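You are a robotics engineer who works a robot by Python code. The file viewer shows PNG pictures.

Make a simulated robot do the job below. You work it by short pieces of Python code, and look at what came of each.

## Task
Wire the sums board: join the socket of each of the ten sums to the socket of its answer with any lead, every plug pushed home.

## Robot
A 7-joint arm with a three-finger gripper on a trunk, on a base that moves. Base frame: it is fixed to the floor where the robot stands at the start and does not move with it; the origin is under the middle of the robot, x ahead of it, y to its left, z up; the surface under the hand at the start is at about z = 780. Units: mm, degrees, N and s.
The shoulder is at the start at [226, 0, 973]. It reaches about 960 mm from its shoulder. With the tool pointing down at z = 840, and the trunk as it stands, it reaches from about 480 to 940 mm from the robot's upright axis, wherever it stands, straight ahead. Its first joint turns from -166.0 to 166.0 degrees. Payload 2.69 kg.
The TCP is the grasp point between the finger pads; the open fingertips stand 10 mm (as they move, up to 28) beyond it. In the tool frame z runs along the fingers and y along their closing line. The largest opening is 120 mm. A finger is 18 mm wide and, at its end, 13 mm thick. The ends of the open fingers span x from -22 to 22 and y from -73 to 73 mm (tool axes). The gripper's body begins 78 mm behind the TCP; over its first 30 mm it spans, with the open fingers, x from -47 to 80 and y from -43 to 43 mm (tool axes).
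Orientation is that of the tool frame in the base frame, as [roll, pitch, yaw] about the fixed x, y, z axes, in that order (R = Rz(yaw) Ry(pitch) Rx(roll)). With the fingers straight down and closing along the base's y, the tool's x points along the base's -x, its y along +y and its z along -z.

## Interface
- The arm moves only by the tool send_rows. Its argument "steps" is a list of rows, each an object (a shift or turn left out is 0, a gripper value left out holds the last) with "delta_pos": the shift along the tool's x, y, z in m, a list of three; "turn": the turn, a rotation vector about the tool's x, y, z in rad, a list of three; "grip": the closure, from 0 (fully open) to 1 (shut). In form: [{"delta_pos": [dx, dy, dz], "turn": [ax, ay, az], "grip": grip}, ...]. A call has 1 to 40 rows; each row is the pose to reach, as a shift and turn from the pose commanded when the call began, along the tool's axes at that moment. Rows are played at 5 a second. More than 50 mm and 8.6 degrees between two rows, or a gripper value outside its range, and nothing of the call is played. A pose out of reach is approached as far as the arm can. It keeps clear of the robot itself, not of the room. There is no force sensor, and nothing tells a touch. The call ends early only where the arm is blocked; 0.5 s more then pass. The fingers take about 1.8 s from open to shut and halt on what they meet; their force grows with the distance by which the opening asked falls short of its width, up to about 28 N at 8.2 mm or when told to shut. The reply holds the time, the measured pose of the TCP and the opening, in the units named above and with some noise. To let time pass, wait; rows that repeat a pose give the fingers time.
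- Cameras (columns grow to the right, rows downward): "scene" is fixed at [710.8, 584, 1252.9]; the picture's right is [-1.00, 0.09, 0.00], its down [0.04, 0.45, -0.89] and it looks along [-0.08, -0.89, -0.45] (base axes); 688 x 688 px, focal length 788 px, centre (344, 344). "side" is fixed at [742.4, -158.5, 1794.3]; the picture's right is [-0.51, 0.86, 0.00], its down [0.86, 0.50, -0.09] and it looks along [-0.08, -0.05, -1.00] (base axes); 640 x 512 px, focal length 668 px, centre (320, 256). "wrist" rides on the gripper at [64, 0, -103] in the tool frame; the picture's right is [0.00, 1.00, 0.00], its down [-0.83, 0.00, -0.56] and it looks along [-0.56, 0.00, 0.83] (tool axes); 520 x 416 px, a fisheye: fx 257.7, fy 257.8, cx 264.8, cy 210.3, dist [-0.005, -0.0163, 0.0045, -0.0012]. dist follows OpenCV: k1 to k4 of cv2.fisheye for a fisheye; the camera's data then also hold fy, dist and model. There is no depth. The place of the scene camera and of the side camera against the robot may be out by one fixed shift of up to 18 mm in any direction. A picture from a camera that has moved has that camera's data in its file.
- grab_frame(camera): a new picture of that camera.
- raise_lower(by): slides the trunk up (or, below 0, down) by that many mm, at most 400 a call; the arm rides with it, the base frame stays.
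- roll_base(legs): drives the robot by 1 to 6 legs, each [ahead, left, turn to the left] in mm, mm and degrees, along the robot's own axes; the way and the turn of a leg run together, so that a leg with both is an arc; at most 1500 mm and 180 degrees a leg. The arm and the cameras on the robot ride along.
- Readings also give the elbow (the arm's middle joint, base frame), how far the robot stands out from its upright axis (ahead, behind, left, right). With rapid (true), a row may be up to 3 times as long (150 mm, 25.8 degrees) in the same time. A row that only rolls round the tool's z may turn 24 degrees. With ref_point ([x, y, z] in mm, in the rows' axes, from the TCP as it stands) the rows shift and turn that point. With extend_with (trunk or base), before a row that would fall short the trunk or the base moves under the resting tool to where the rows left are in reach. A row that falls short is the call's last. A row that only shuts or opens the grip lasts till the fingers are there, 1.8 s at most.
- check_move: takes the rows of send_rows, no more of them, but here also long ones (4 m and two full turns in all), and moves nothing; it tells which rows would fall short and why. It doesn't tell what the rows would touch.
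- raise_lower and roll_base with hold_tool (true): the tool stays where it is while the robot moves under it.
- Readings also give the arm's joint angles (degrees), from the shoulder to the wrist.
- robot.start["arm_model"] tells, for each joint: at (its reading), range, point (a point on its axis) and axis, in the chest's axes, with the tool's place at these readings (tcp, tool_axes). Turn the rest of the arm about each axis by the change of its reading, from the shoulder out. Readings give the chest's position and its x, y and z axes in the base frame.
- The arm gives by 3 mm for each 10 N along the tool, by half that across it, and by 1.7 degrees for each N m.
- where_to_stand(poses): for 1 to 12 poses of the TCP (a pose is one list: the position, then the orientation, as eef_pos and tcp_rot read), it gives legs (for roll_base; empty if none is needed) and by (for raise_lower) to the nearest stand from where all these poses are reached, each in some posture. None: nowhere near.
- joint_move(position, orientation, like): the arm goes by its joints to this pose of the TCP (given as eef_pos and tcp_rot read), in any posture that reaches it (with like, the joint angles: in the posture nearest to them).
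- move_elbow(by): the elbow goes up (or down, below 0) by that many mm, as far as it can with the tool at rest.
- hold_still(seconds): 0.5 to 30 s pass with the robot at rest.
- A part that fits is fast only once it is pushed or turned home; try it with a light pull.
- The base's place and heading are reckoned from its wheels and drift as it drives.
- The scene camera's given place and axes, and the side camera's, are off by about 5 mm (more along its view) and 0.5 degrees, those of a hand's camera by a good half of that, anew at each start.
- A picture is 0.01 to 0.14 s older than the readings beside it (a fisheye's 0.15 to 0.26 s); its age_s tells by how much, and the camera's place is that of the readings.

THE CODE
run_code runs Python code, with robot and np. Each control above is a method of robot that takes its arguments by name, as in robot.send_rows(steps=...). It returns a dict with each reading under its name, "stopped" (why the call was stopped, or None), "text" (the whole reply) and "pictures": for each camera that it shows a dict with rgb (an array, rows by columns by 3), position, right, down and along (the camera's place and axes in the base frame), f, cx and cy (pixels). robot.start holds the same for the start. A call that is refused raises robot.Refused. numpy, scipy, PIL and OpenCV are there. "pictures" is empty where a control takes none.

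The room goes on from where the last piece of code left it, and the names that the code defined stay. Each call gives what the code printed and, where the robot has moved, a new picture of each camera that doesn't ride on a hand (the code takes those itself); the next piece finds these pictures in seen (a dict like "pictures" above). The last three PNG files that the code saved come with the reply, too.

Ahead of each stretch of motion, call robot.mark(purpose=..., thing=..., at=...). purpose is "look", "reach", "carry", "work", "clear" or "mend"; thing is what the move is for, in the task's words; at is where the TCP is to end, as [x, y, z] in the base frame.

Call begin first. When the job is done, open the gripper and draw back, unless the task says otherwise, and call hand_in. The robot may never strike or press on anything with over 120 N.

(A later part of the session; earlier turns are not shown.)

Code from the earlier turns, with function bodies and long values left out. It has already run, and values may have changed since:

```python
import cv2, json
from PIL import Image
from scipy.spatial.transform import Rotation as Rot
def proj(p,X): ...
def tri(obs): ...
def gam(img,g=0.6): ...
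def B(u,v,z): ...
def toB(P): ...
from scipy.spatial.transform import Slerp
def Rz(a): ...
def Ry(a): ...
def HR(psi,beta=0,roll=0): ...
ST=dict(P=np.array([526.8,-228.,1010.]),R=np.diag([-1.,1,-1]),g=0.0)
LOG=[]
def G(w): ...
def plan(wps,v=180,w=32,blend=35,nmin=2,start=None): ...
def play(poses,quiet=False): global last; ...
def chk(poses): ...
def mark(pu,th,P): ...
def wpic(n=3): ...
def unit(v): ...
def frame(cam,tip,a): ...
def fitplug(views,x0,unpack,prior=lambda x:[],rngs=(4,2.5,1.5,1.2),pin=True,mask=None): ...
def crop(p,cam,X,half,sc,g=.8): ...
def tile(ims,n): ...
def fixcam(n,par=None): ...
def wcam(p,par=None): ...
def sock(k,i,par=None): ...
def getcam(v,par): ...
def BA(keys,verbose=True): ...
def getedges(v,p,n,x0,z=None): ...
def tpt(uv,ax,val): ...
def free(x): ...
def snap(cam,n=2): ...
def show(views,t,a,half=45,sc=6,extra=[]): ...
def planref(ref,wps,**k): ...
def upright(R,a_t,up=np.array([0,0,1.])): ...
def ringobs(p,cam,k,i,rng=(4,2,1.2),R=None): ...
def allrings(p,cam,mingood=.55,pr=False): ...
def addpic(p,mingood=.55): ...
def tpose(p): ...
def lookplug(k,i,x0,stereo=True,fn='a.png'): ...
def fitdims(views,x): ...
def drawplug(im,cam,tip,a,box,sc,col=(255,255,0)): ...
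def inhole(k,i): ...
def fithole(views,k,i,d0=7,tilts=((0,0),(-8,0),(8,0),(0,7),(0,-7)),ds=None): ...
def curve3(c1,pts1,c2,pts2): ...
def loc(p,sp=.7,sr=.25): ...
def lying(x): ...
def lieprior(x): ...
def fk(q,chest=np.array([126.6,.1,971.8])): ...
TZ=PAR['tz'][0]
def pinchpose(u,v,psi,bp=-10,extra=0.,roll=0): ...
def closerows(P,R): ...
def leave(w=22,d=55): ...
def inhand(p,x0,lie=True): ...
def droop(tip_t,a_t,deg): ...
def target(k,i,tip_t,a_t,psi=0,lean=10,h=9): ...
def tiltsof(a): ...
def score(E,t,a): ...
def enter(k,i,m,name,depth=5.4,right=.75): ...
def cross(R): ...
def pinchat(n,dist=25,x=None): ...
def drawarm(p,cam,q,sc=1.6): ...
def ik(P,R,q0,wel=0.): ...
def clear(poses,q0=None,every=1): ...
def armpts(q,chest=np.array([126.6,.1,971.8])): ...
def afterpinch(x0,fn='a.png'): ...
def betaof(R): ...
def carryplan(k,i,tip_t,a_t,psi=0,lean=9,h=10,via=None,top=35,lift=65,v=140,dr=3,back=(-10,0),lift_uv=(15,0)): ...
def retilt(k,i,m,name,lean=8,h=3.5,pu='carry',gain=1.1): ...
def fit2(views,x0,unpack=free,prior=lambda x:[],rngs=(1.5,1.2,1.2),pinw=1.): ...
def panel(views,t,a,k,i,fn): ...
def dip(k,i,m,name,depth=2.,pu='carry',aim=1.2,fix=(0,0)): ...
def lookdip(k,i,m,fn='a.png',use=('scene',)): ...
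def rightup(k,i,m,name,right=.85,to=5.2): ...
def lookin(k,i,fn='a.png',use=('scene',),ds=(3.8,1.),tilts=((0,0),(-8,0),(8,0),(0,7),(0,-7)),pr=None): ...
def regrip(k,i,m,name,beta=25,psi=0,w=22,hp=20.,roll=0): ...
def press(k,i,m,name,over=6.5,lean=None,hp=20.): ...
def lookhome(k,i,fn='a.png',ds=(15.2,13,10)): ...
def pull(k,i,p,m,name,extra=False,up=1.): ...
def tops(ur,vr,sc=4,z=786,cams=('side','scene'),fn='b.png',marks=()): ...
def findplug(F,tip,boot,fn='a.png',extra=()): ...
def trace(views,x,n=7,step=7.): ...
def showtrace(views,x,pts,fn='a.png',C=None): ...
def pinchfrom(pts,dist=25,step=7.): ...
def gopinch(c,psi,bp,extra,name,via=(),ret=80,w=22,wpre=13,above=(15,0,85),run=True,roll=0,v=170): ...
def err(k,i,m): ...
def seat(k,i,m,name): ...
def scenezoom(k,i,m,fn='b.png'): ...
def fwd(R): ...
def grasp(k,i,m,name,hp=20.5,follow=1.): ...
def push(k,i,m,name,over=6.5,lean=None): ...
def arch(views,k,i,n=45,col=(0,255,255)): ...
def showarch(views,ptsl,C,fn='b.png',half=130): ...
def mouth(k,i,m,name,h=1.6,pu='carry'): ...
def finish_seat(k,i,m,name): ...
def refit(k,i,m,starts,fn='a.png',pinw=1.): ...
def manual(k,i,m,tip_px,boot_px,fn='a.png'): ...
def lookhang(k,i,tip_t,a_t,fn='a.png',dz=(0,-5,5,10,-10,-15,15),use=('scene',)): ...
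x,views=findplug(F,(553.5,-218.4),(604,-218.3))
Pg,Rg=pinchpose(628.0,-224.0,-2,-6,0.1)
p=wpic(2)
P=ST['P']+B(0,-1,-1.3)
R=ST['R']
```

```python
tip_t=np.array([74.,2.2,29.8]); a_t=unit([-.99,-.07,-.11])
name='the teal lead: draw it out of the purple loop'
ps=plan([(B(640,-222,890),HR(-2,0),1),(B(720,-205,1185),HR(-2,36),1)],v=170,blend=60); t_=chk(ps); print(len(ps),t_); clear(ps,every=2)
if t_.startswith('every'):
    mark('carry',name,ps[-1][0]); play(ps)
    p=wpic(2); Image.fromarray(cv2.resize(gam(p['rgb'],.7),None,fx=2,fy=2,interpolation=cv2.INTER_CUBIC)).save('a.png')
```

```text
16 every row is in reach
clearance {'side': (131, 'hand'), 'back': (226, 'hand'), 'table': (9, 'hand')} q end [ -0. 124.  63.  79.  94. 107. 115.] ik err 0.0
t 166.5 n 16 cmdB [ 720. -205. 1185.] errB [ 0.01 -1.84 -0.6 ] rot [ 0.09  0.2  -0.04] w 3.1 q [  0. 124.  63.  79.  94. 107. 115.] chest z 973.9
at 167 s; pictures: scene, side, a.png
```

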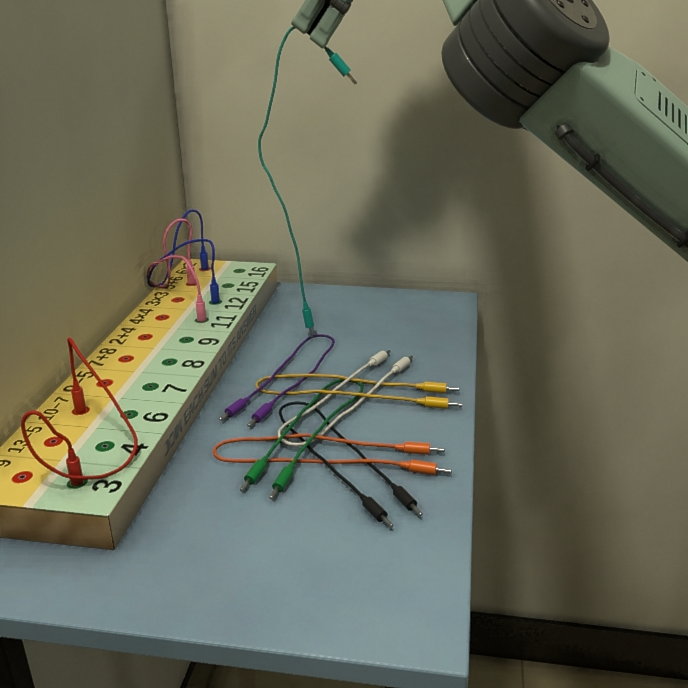

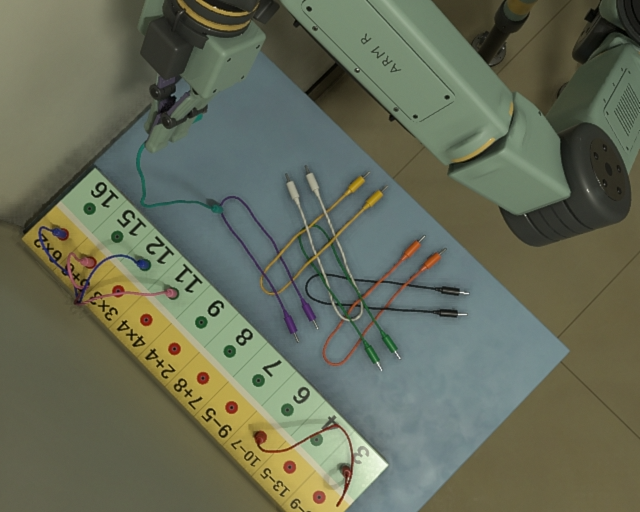

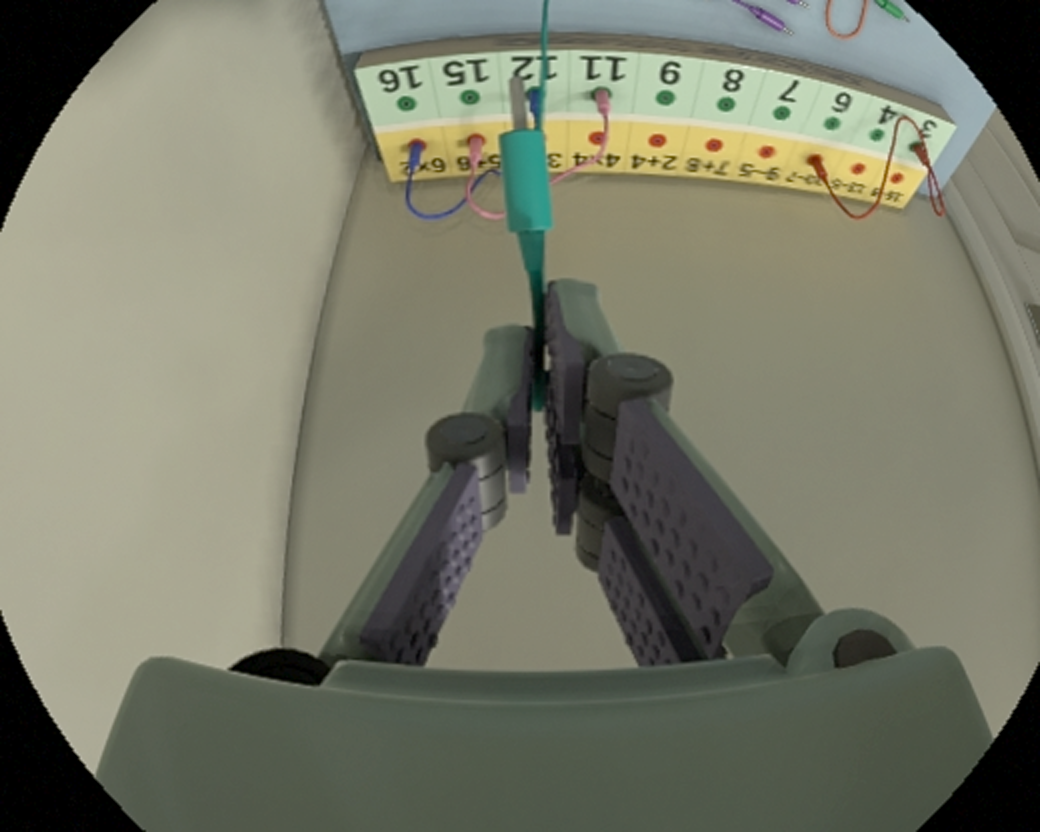

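```python
def fithand(p,tip_t,a_t,fn='a.png',use=('scene',)):
    if 'id' not in p: addpic(p); loc(p,1.2,.25)
    cw=wcam(p); Pm,Rm=tpose(p); piv=np.array([14.,0,22]); best=None
    for d in (0,6,12):
      for dy in (0,-5,5,-10,10):
        M=Rz(dy)@Ry(-d); t0=Pm+Rm@(piv+M@(tip_t-piv)); a0=Rm@M@a_t
        un=lambda x:(Pm+Rm@x[:3],Rm@unit([-1,x[3],x[4]]))
        aa=a0@Rm; x,E,er=fitplug([(cw,p)],[*((t0-Pm)@Rm),-aa[1]/aa[0],-aa[2]/aa[0]],un); sc_=score(E,*un(x))[0]
        if best is None or sc_>best[0]: best=(sc_,x)
    x=best[1]; print('wrist',x,best[0]); views=[(cw,p)]+[(fixcam(n),snap(n,4)) for n in use]
    if use:
        x,sc_,nu=fit2(views,x,un,rngs=(3,2,1.2)); print('stereo',x,sc_)
    t,a=un(x); ims=[]
    for cam,q in views:
        px=np.linalg.norm(proj(cam,t+20*a+frame(cam,t,a)[0])-proj(cam,t+20*a)); h=int(45*px); s2=230/h
        im,box=crop(q,cam,t+25*a,h,s2,.7); drawplug(im,cam,t,a,box,s2); ims.append(im)
    Image.fromarray(tile(ims,len(ims))).save(fn)
    return x[:3],unit([-1,x[3],x[4]])
tip_t,a_t=fithand(p,tip_t,a_t)
X,e=tri([(fixcam('scene'),np.array([312.,336])),(fixcam('side'),np.array([221.,210]))]); print('far tip',toB(X),e)
```

```text
loc 15 [ 0.42  1.14 -0.64  0.06  0.01 -0.03] 0.06
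wrist [73.37 -6.16 34.25  0.09 -0.21] 33.8
stereo [73.34 -6.29 38.14  0.1  -0.23] [33.9, 45.6]
far tip [ 740.92 -195.49  784.22] [array([-0.7,  0.1]), array([ 0.3, -0.5])]
at 167 s; pictures: a.png
```

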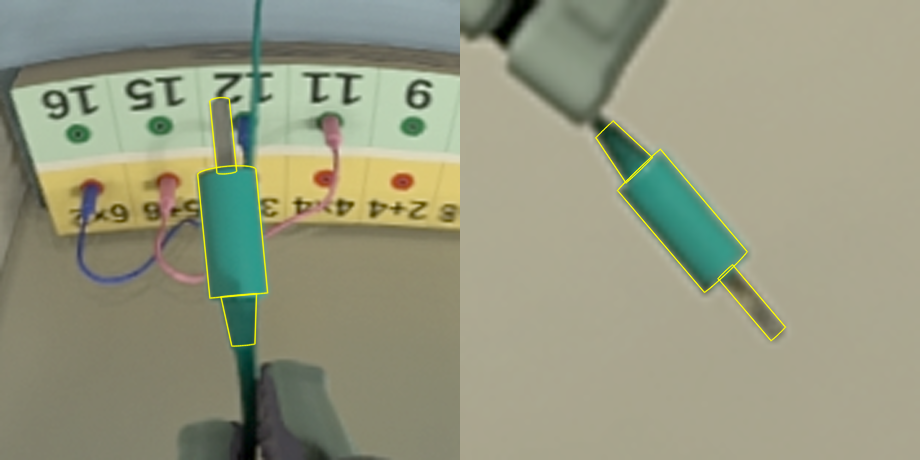

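```python
def layplan(k,i,tip_t,a_t,tcps,psi=-5,lean=9,h=7,top=40,back=(-10,0),dr=-2,v=150,blend=70):
    tip2,a2=droop(tip_t,a_t,dr); T,Rt=target(k,i,tip2,a2,psi,lean,h); sl=Slerp([0,1],Rot.from_matrix([ST['R'],Rt]))
    pre=T+B(back[0],back[1],0); pre[2]=sock(k,i)[2]+top
    wps=[(B(*q[:3]),sl(q[3]).as_matrix(),1) for q in tcps]+[(pre-Rt@tip2,Rt,1),(T-Rt@tip2,Rt,1)]
    ps=plan(wps,v=v,blend=blend); t_=chk(ps); print('beta',round(betaof(Rt)),'rows',len(ps),t_); clear(ps,every=2)
    return ps,tip2,a2,t_.startswith('every')
name='the first teal plug to the socket of 9'
ps,tip2,a2,ok=layplan('A',5,tip_t,a_t,[(625,-295,1196,.15),(660,-268,1160,.35),(775,-170,1075,.7)],back=(-14,-8),top=45)
if ok:
    mark('carry',name,ps[-1][0]); play(ps); m=lookhang('A',5,tip2,a2)
```

```text
beta 70 rows 23 every row is in reach
clearance {'side': (72, 'hand'), 'back': (78, 'hand'), 'table': (82, 'hand')} q end [-26.  93.  89. 115. 156.  72. 102.] ik err 0.0
t 172.3 n 23 cmdB [867.91 -91.33 909.55] errB [-1.16 -1.14  0.75] rot [0.06 0.2  0.01] w 3.1 q [-25.  92.  89. 115. 157.  72. 103.] chest z 973.8
loc 12 [-0.04  0.92 -0.46 -0.02 -0.12 -0.06] 0.05
wrist only [-10.78   1.85   9.69] [15.91 -2.46] 38.6
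stereo     [-7.76  1.6   9.06] [15.74 -2.43] [43.5, 36.8] [ 0.17  0.15 -0.01 -0.04 -0.2  -0.04]
rigid      [-1.42 -0.46  7.18] [ 8.96 -0.72]
in tool [74.45 -4.73 29.34] [-0.99  0.07 -0.07] hand-cmd [-1.42 -0.34  0.18]
at 173 s; pictures: scene, side, a.png
```

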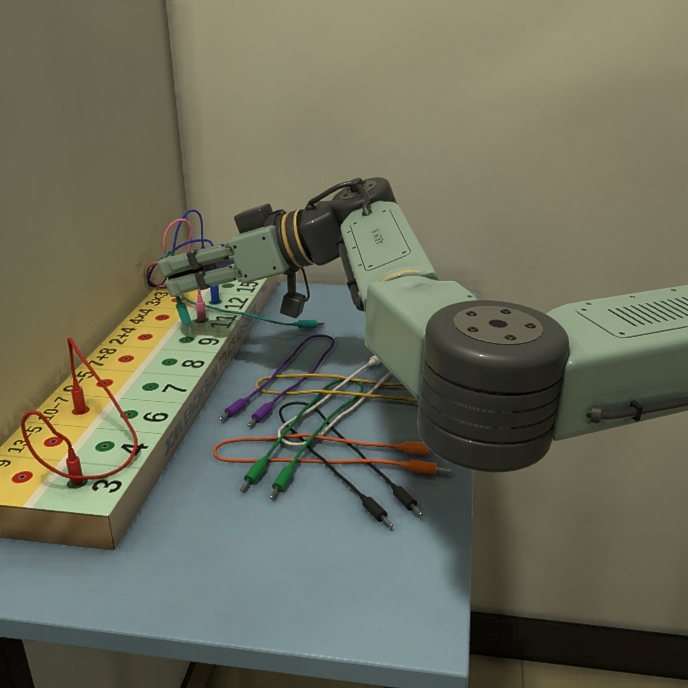

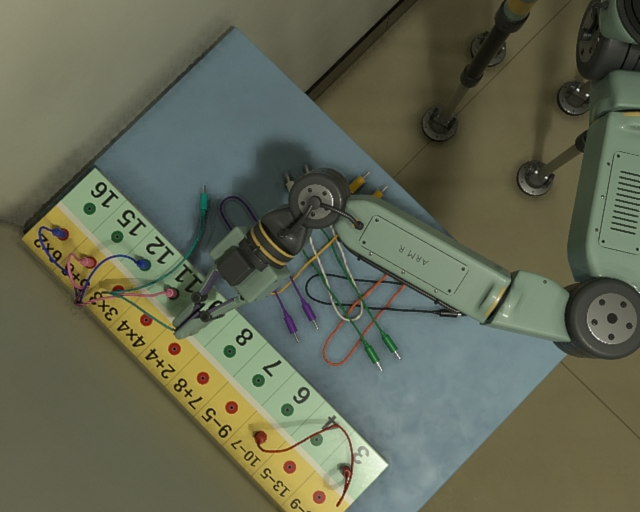

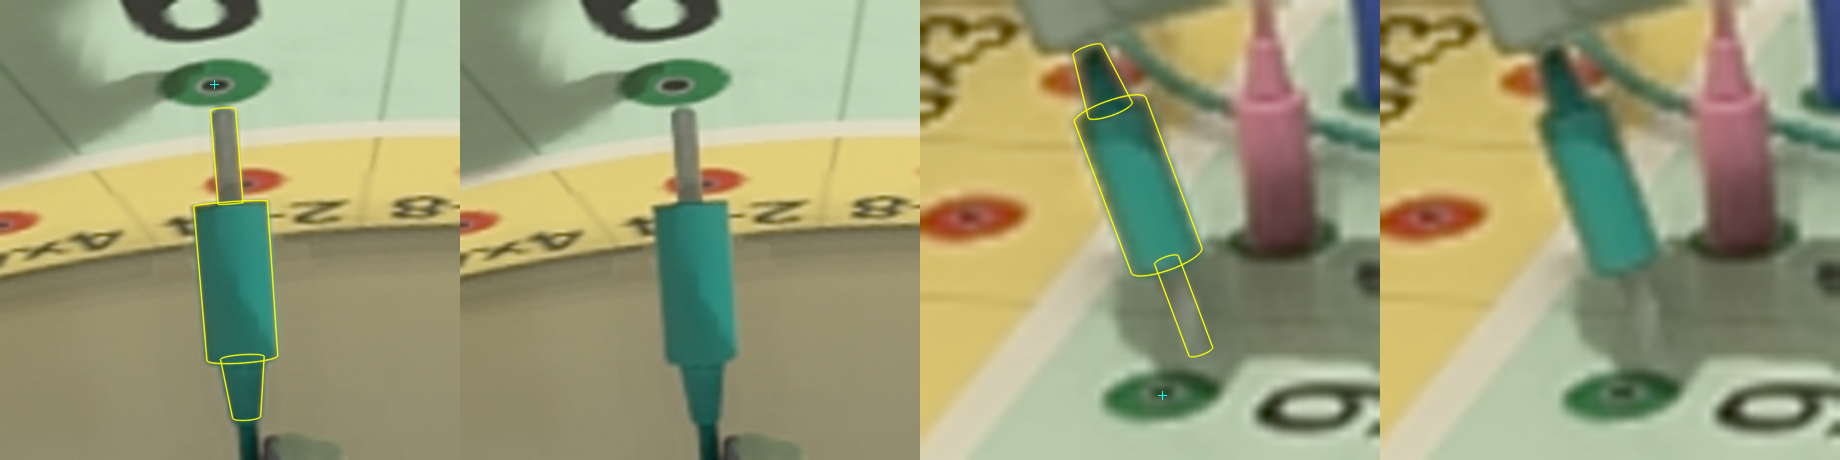

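```python
m,ok=seat('A',5,m,name); print(ok)
```

```text
t 173.6 n 4 cmdB [873.93 -92.86 902.09] errB [ 0.14 -0.39  0.21] rot [0.06 0.2  0.01] w 3.1 q [-25.  91.  90. 113. 158.  71. 103.] chest z 973.8
loc 9 [-0.3   1.68  0.16 -0.01 -0.08 -0.01] 0.05
wrist only [-1.5   1.95  2.16] [13.44 -2.51] 38.8
stereo     [-0.94  1.91  1.79] [15.43 -2.67] [43.3, 35.9] [ 0.18  0.22 -0.02 -0.04 -0.53  0.13]
rigid      [-1.19  1.59  1.83] [15.74 -2.44]
in tool [74.44 -4.39 29.56] [-0.99  0.07 -0.07] hand-cmd [-0.88  1.15  0.4 ]
CHECK at the mouth [-0.62  1.86  1.79]
False
at 174 s; pictures: scene, side, a.png
```

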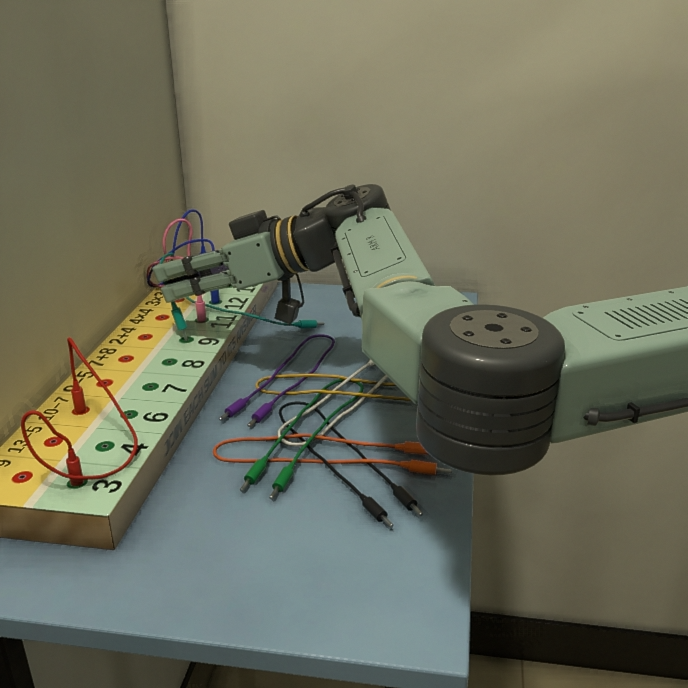

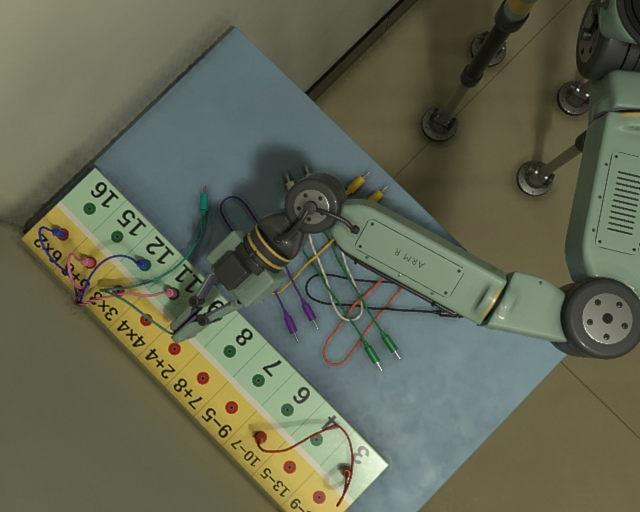

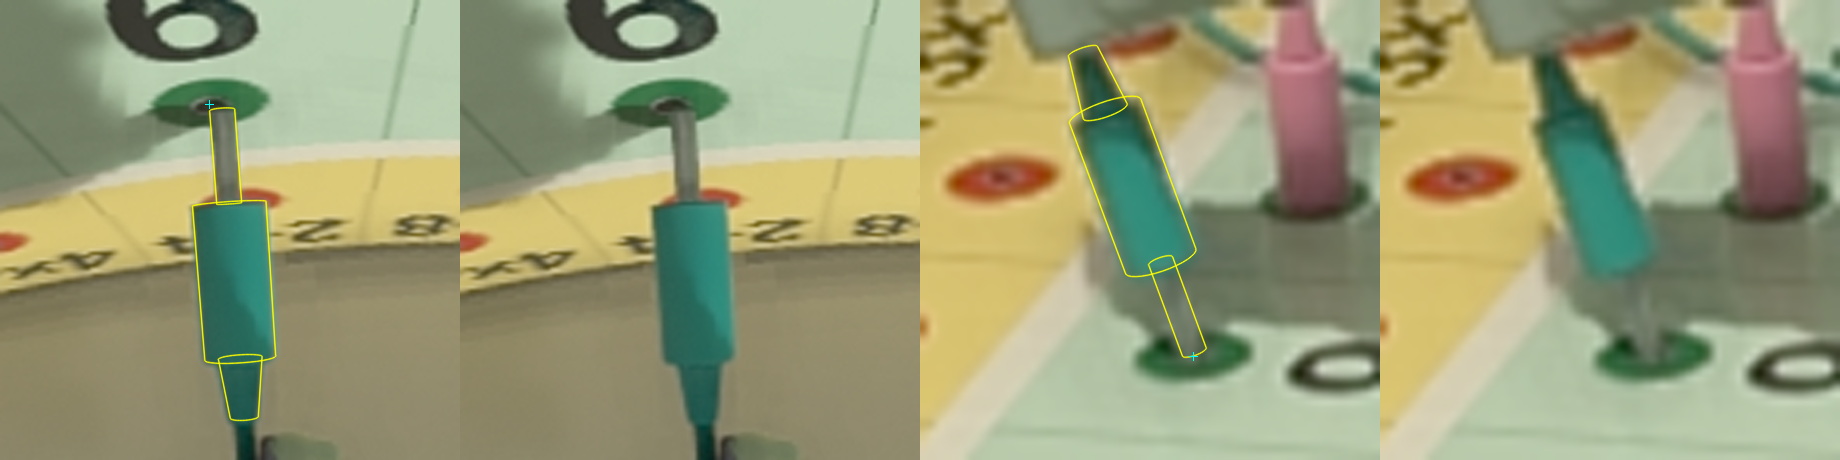

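```python
m,ok=finish_seat('A',5,m,name); print(ok)
```

```text
t 174.8 n 4 cmdB [873.96 -94.62 898.31] errB [ 0.36 -1.16  0.79] rot [-0.01  0.12  0.01] w 3.1 q [-25.  91.  90. 113. 158.  71. 102.] chest z 973.8
loc 10 [-0.57  0.92 -0.02  0.04 -0.04 -0.02] 0.09
tip [-0.8   0.06 -1.92] lean [16.54 -4.1 ] at the surface [-0.23 -0.08] [27.5, 33.2]
t 175.9 n 4 cmdB [863.28 -92.05 895.45] errB [ 0.34 -0.3   0.75] rot [-0.01  0.02  0.01] w 3.1 q [-26.  91.  90. 116. 159.  72. 102.] chest z 973.8
loc 8 [-0.59  1.95 -0.72 -0.02 -0.13  0.02] 0.08
in hole: depth,tilts,offset [ 3.92 -3.74  0.62 -0.09  0.05] [27.5, 34.0]
hole in tool [65.48 -5.4  38.78] hand-cmd [-0.88  1.09  0.07]
True
at 176 s; pictures: scene, side, a.png
```

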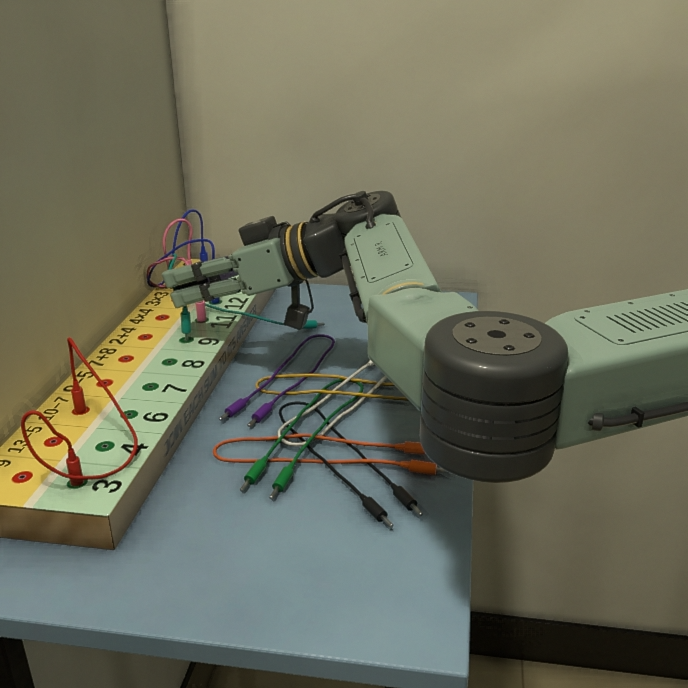

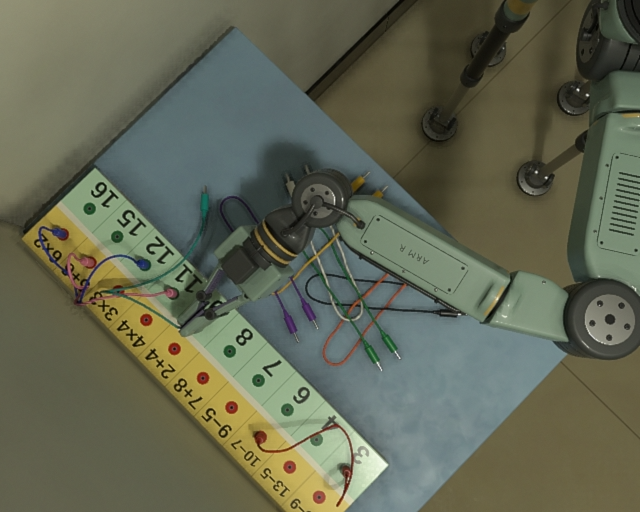

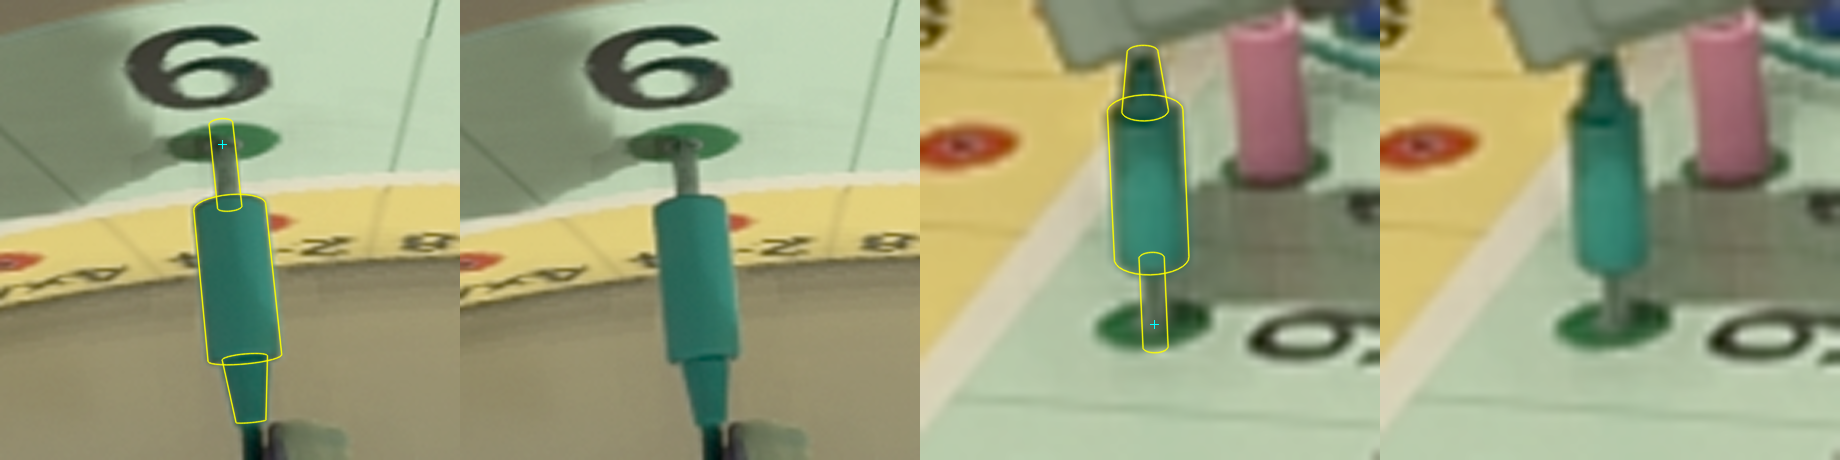

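```python
name='the teal plug in the socket of 9'
m=regrip('A',5,m,name,beta=34,psi=-5,w=21); scenezoom('A',5,m)
```

```text
every row is in reach
t 179.3 n 12 cmdB [872.01 -91.18 871.66] errB [ 1.44 -0.07 -0.06] rot [ 0.07 -0.11  0.15] w 16.9 q [-17.  96.  81.  93. 112.  79. 123.] chest z 970.2
loc 13 [ 0.01  1.06  0.46 -0.04 -0.19  0.03] 0.07
in hole: depth,tilts,offset [ 3.75  4.63 -0.02  0.03 -0.16] [26.4]
hole in tool [25.31  0.05 45.27] hand-cmd [0.1  0.52 0.59]
at 179 s; pictures: scene, side, a.png, b.png
```

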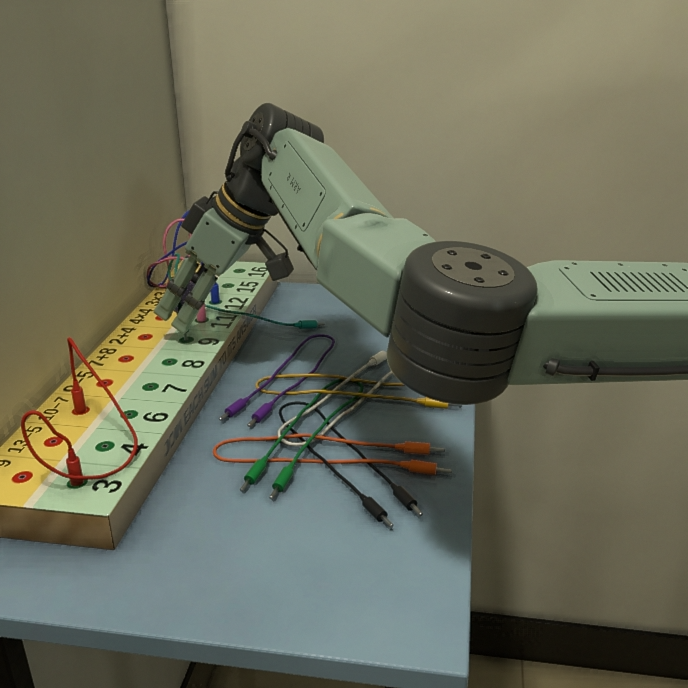

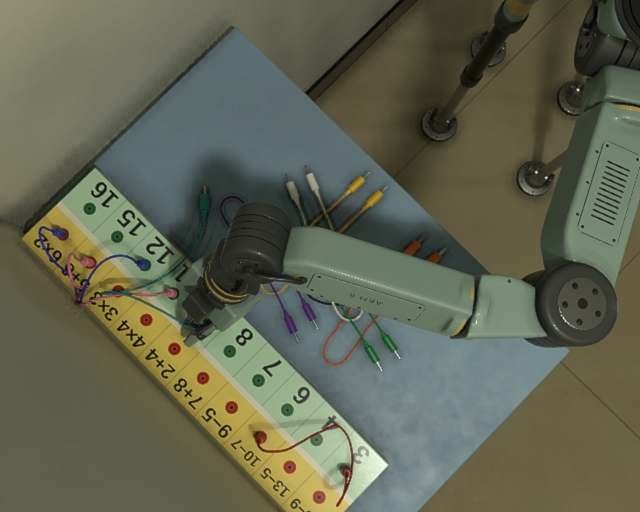

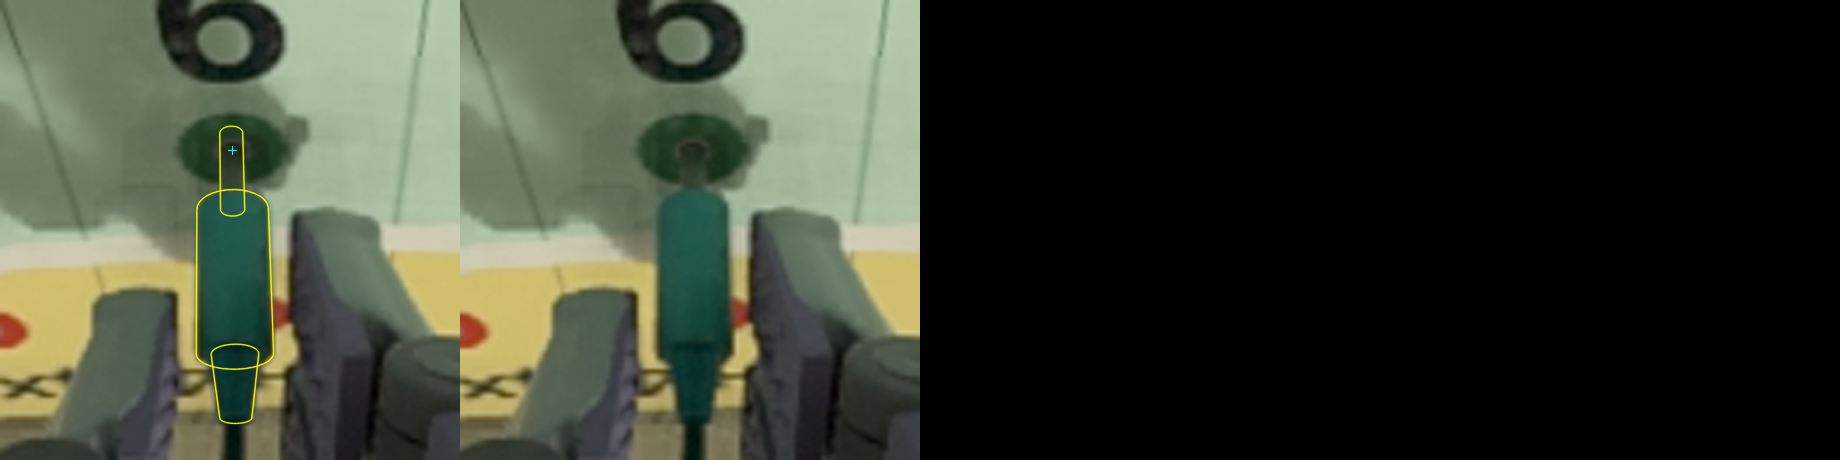

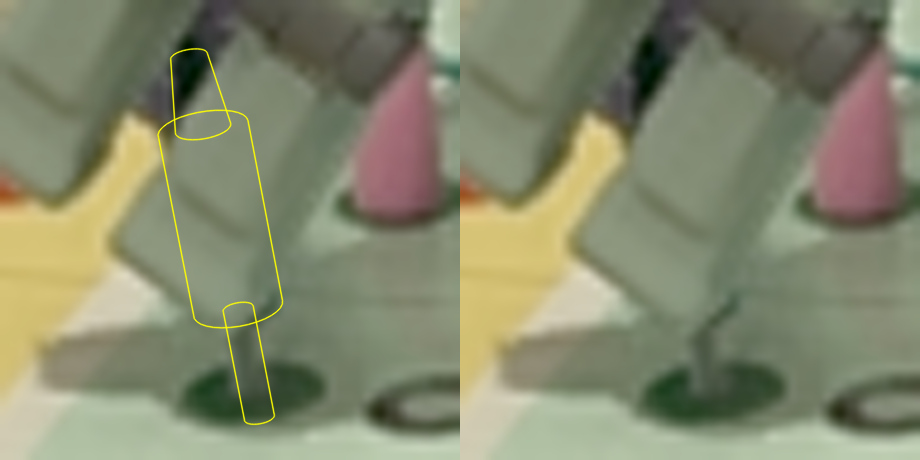

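```python
m=grasp('A',5,m,name,follow=1.); scenezoom('A',5,m)
```

```text
shift [ 1.87 -0.11 -0.05]
t 180.6 n 4 cmdB [873.88 -91.28 871.6 ] errB [ 1.01 -0.32 -0.8 ] rot [ 0.33 -0.03  0.22] w 11.8 q [-17.  96.  82.  92. 113.  79. 123.] chest z 970.2
loc 14 [-0.64  1.54  0.17  0.   -0.18  0.05] 0.05
in hole: depth,tilts,offset [ 3.71  4.63 -0.4   0.06  0.02] [23.2]
hole in tool [25.81 -0.39 43.78] hand-cmd [-0.46  0.77 -0.31]
axis x at z=26,19 and body top 11.4 5.7 [ 2.3 -0.2 14.8]
at 181 s; pictures: scene, side, a.png, b.png
```

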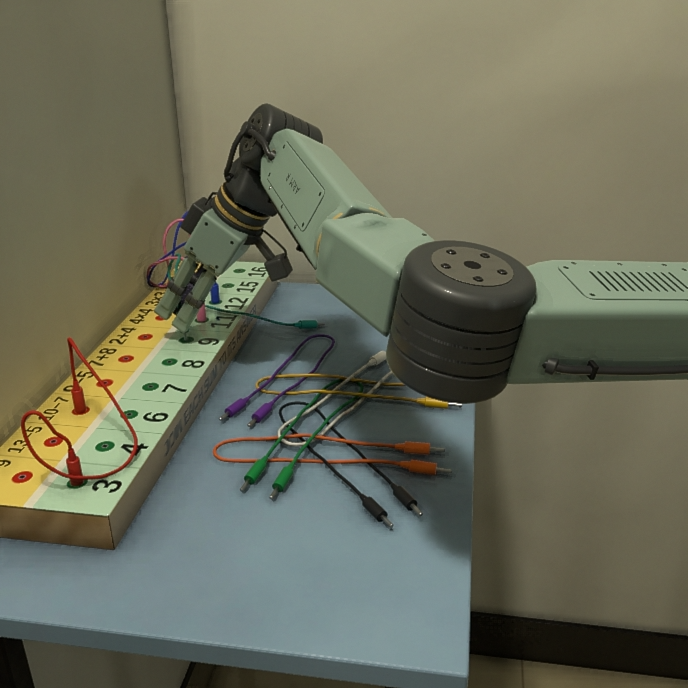

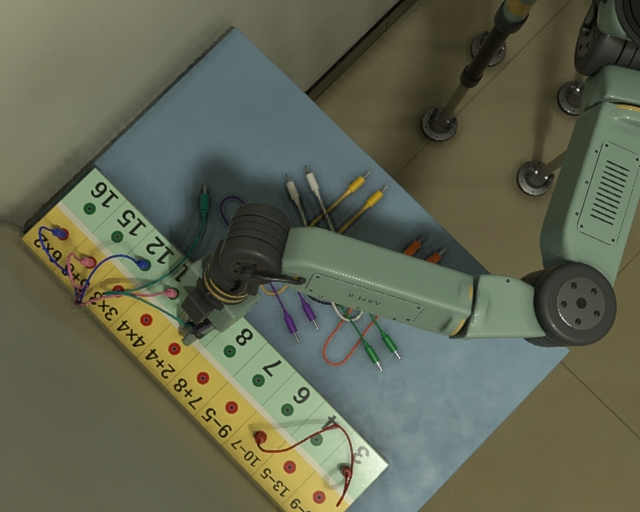

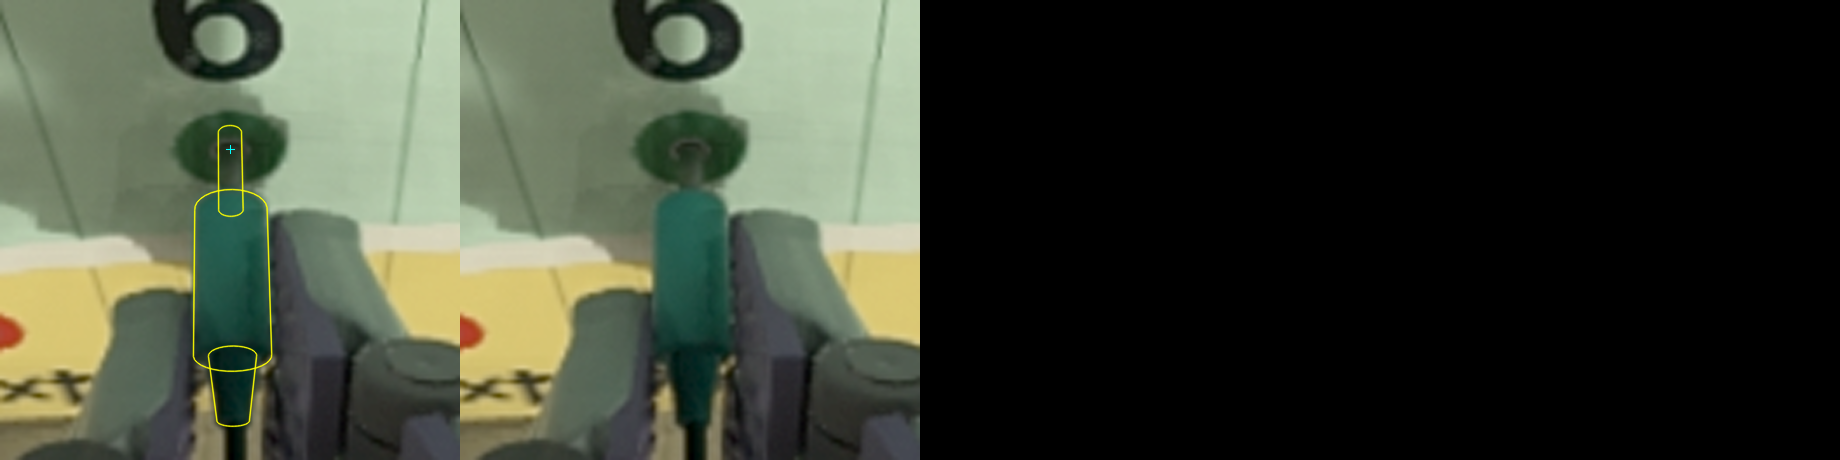

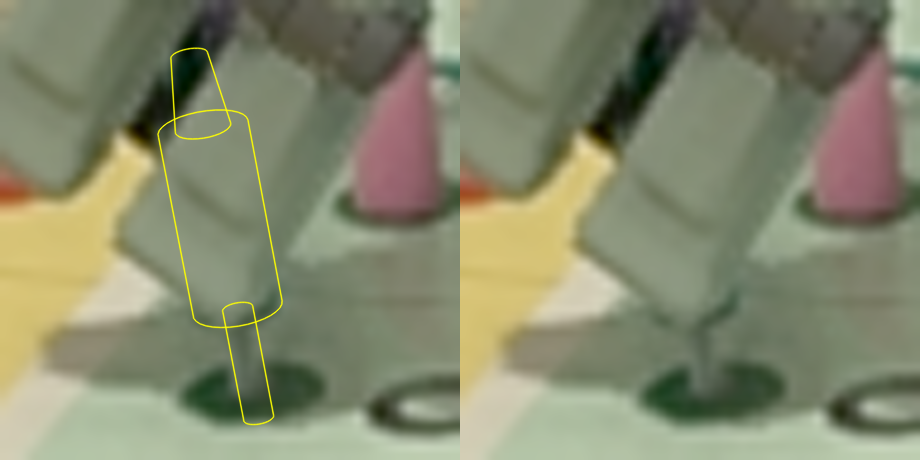

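```python
p,x=push('A',5,m,name,lean=4.6)
```

```text
lean 4.6 gap 11.5
t 182.3 n 8 cmdB [871.67 -91.15 853.16] errB [-2.63 -0.61  5.34] rot [0.17 0.19 0.02] w 11.8 q [-19.  94.  84.  97. 118.  76. 119.] chest z 969.9
loc 12 [ 0.1   1.37  2.15  0.11 -0.02  0.06] 0.05
hand vs cmd [-2.2   1.01  5.98] hole in tool [18.3  -0.37 34.72]
GAP 0.14 [ 0.05 -0.19 -0.02 -0.03] 10.5
at 182 s; pictures: scene, side, a.png
```

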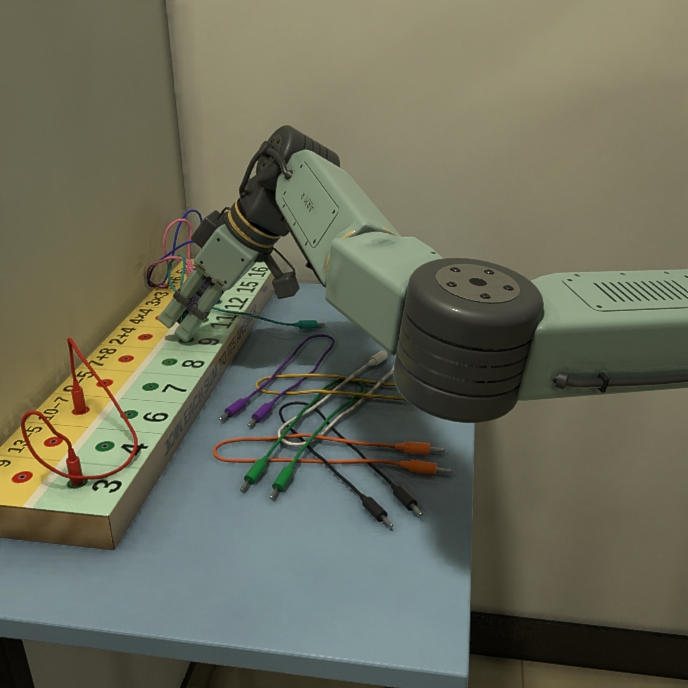

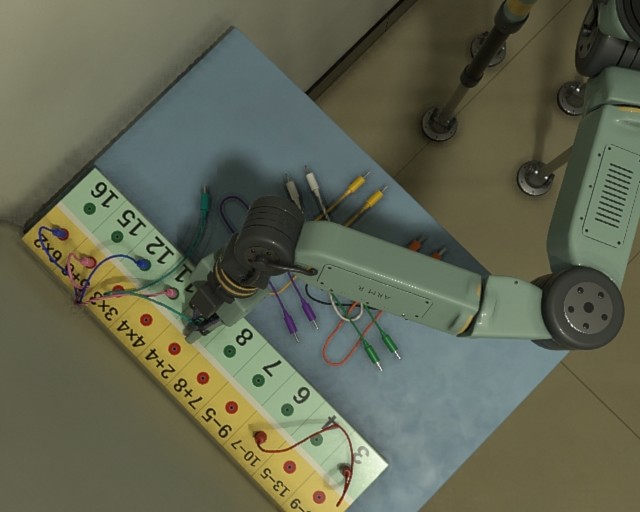

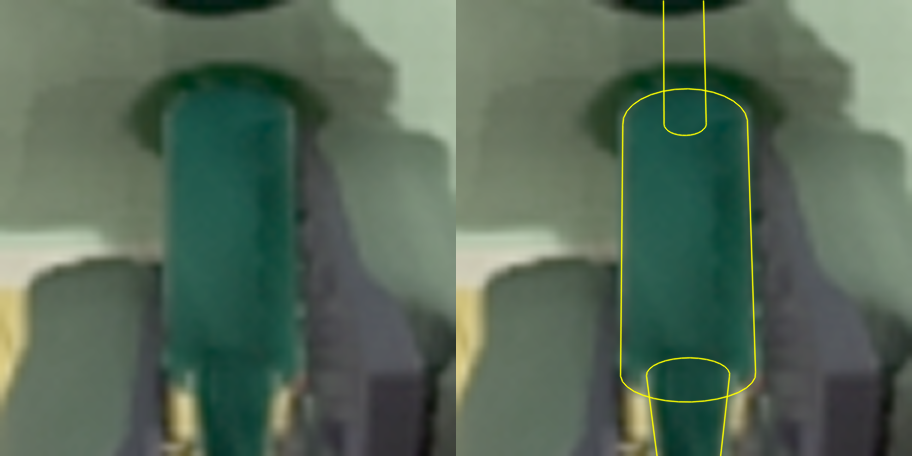

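```python
p,x=pull('A',5,p,m,name)
F=tops((690,850),(-290,-160))
```

```text
t 183.1 n 3 cmdB [869.63 -90.89 860.45] errB [-0.49 -0.85 -1.95] rot [ 0.18  0.28 -0.08] w 11.8 q [-19.  95.  83.  97. 118.  76. 119.] chest z 970.2
loc 13 [ 0.3   1.54 -0.3   0.08 -0.09  0.08] 0.06
hand vs cmd [-0.12  0.81 -1.35] hole in tool [18.29 -0.39 34.67]
GAP 0.14 [ 0.03 -0.12 -0.01 -0.01] 10.9
at 183 s; pictures: scene, side, a.png, b.png
```

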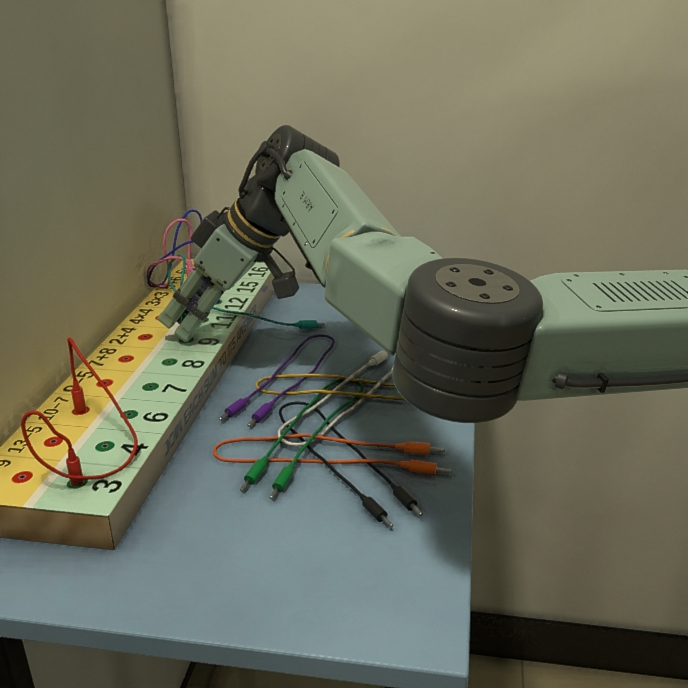

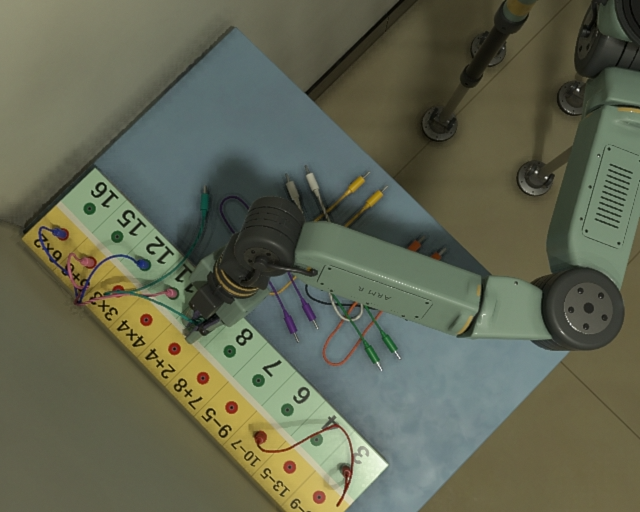

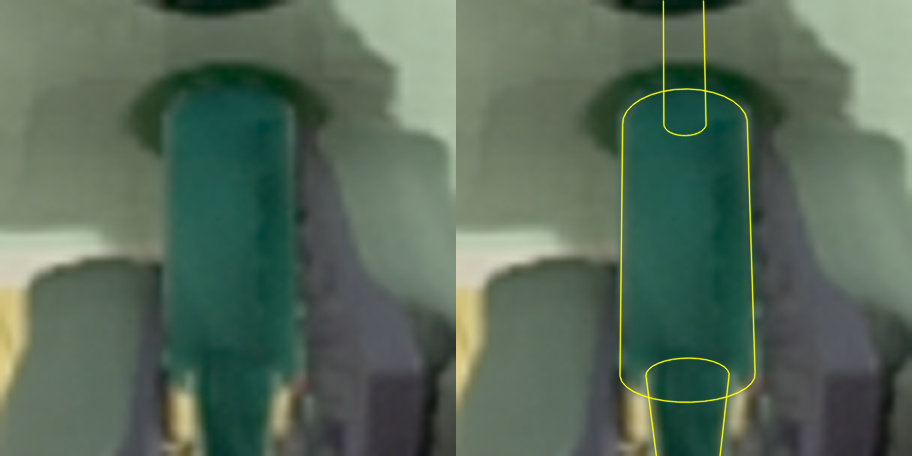

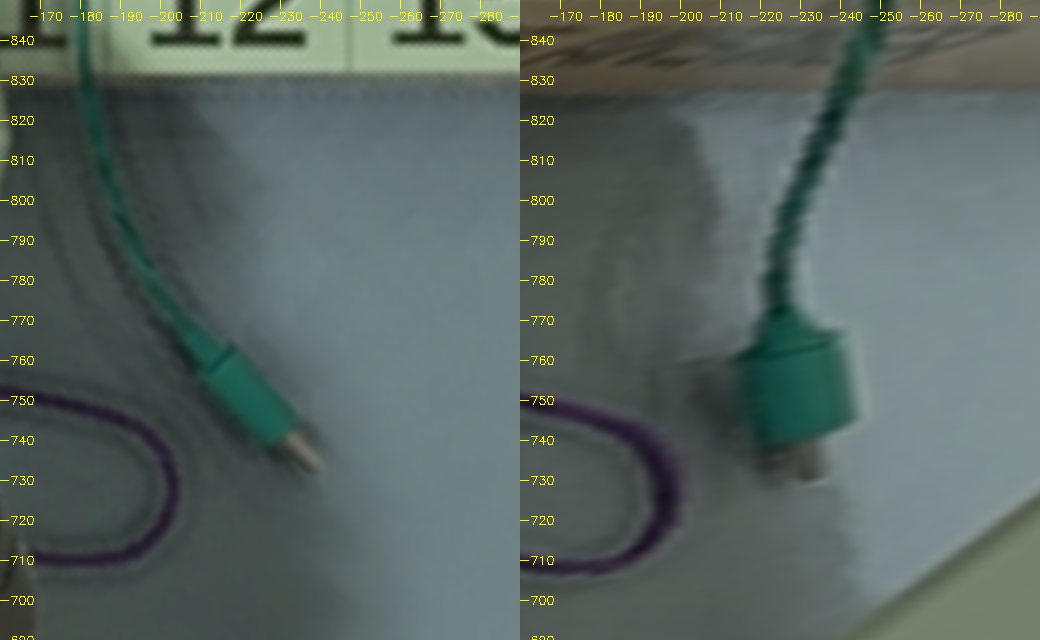

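```python
views=[(fixcam(n),q) for n,q in F.items()]
x,E,er=fitplug(views,[732,-240,TZ+2.5,42,12],lying,rngs=(2.5,1.5,1.2)); print(x,er,score(E,*lying(x)))
pts=trace(views,x,14); showtrace(views,x,pts)
c,psi,sl=pinchfrom(pts); print(c,psi,sl)
```

```text
[ 732.95 -240.9   782.11   46.86   15.74] 0.08130571651158006 [29.1, 28.8]
[[766.5, -205.1, 14.8], [771.6, -200.7, 16.7], [776.8, -196.6, 18.9], [782.3, -192.8, 21.2], [787.5, -189.1, 24.0], [793.3, -186.4, 26.9], [799.1, -183.6, 29.7], [805.1, -181.5, 32.5], [811.3, -179.3, 35.0], [817.5, -177.2, 37.5], [823.6, -175.0, 40.0], [830.4, -173.7, 41.5], [837.3, -173.1, 42.3], [844.2, -172.5, 43.1], [851.2, -173.0, 43.5]]
[ 785.28 -190.69  803.91] 32.06983634060582 21.962521389895638
at 183 s; pictures: a.png
```

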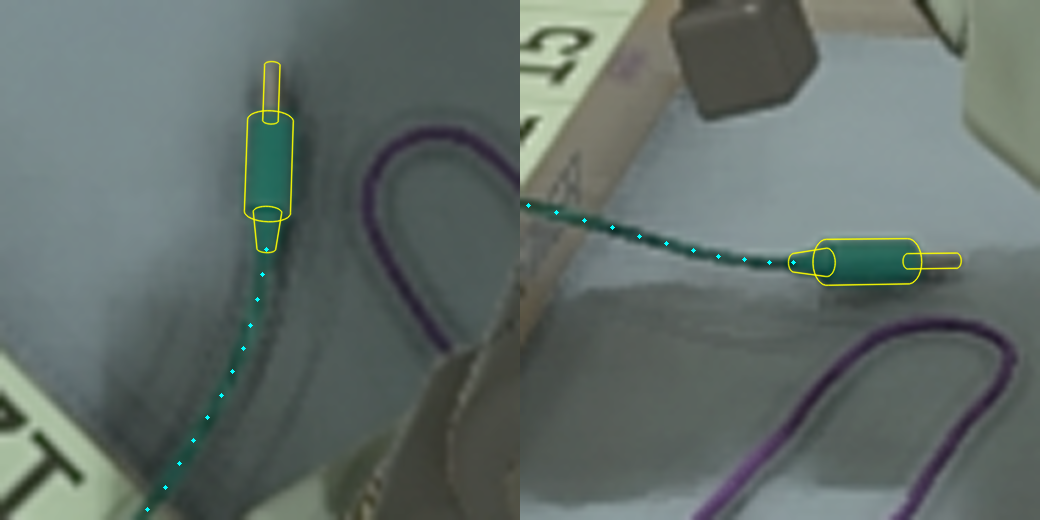

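```python
def gopose(Pg,Rg,name,via=(),ret=85,w=22,wpre=14,above=(15,0,85),v=170,run=True,pu='reach'):
    first,wp=leave(w,ret); sl=Slerp([0,1],Rot.from_matrix([ST['R'],Rg]))
    pts=[wp[0]]+[B(*q) for q in via]+[Pg+B(*above)]
    dd=np.cumsum([0]+[np.linalg.norm(pts[j+1]-pts[j]) for j in range(len(pts)-1)]); fr=dd/dd[-1]*.95
    wps=[(q,sl(f).as_matrix(),G(w if j<len(pts)-1 else 20)) for j,(q,f) in enumerate(zip(pts,fr))]+[(Pg,Rg,G(wpre))]
    ps=first+plan(wps,v=v,blend=50,start=dict(P=ST['P'],R=ST['R'],g=G(w)))
    t_=chk(ps); print(len(ps),t_); clear(ps,every=2)
    if run and t_.startswith('every'):
        mark(pu,name,Pg); play(ps); return True
    return False
def shut(dz=0.,dy=0.):
    P=ST['P']+[0,0,dz]+ST['R'][:,1]*dy; R=ST['R']
    play(([(P,R,G(12))] if abs(dz)>.6 or abs(dy)>1 else [])+[(P,R,G(5)),(P,R,1.),(P,R,1.)])
def wshow(fn='a.png',marks=()):
    p=wpic(2); im=cv2.resize(gam(p['rgb'],.7),None,fx=2,fy=2,interpolation=cv2.INTER_CUBIC)
    Pm,Rm=tpose(p); cw=wcam(p)
    for X in marks:
        z=(proj(cw,X)[0]+.5)*2-.5; cv2.circle(im,(int(round(z[0])),int(round(z[1]))),2,(0,255,255),-1)
    Image.fromarray(im).save(fn); return p
Rg=HR(37,3); Pg=B(*c)-Rg@np.array([0,0,18.])
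name='the second teal plug: pinch its cable'
if gopose(Pg,Rg,name,via=[],ret=80,above=(-5,5,85)):
    p=wshow(marks=pts[:8])
```

```text
18 every row is in reach
clearance {'side': (144, 'hand'), 'back': (76, 'hand'), 'table': (14, 'hand')} q end [  2.  93.  80.  74.  93. 100.  81.] ik err 0.0
t 187.8 n 18 cmdB [ 784.53 -191.26  821.89] errB [-1.38  1.06  0.61] rot [-0.16 -0.12 -0.01] w 14.1 q [ 2. 95. 84. 75. 90. 97. 81.] chest z 973.7
Traceback (most recent call last):
  File "code112", line 23, in <module>
    p=wshow(marks=pts[:8])
  File "code112", line 16, in wshow
    Pm,Rm=tpose(p); cw=wcam(p)
          ~~~~~^^^
  File "code19", line 16, in tpose
    P,R=p['tp']; e=PAR.get('e%d'%p.get('id',-1),np.zeros(6)); return P+e[:3],rv(e[3:])@R
        ~^^^^^^
KeyError: 'tp'
at 188 s; pictures: scene, side
```

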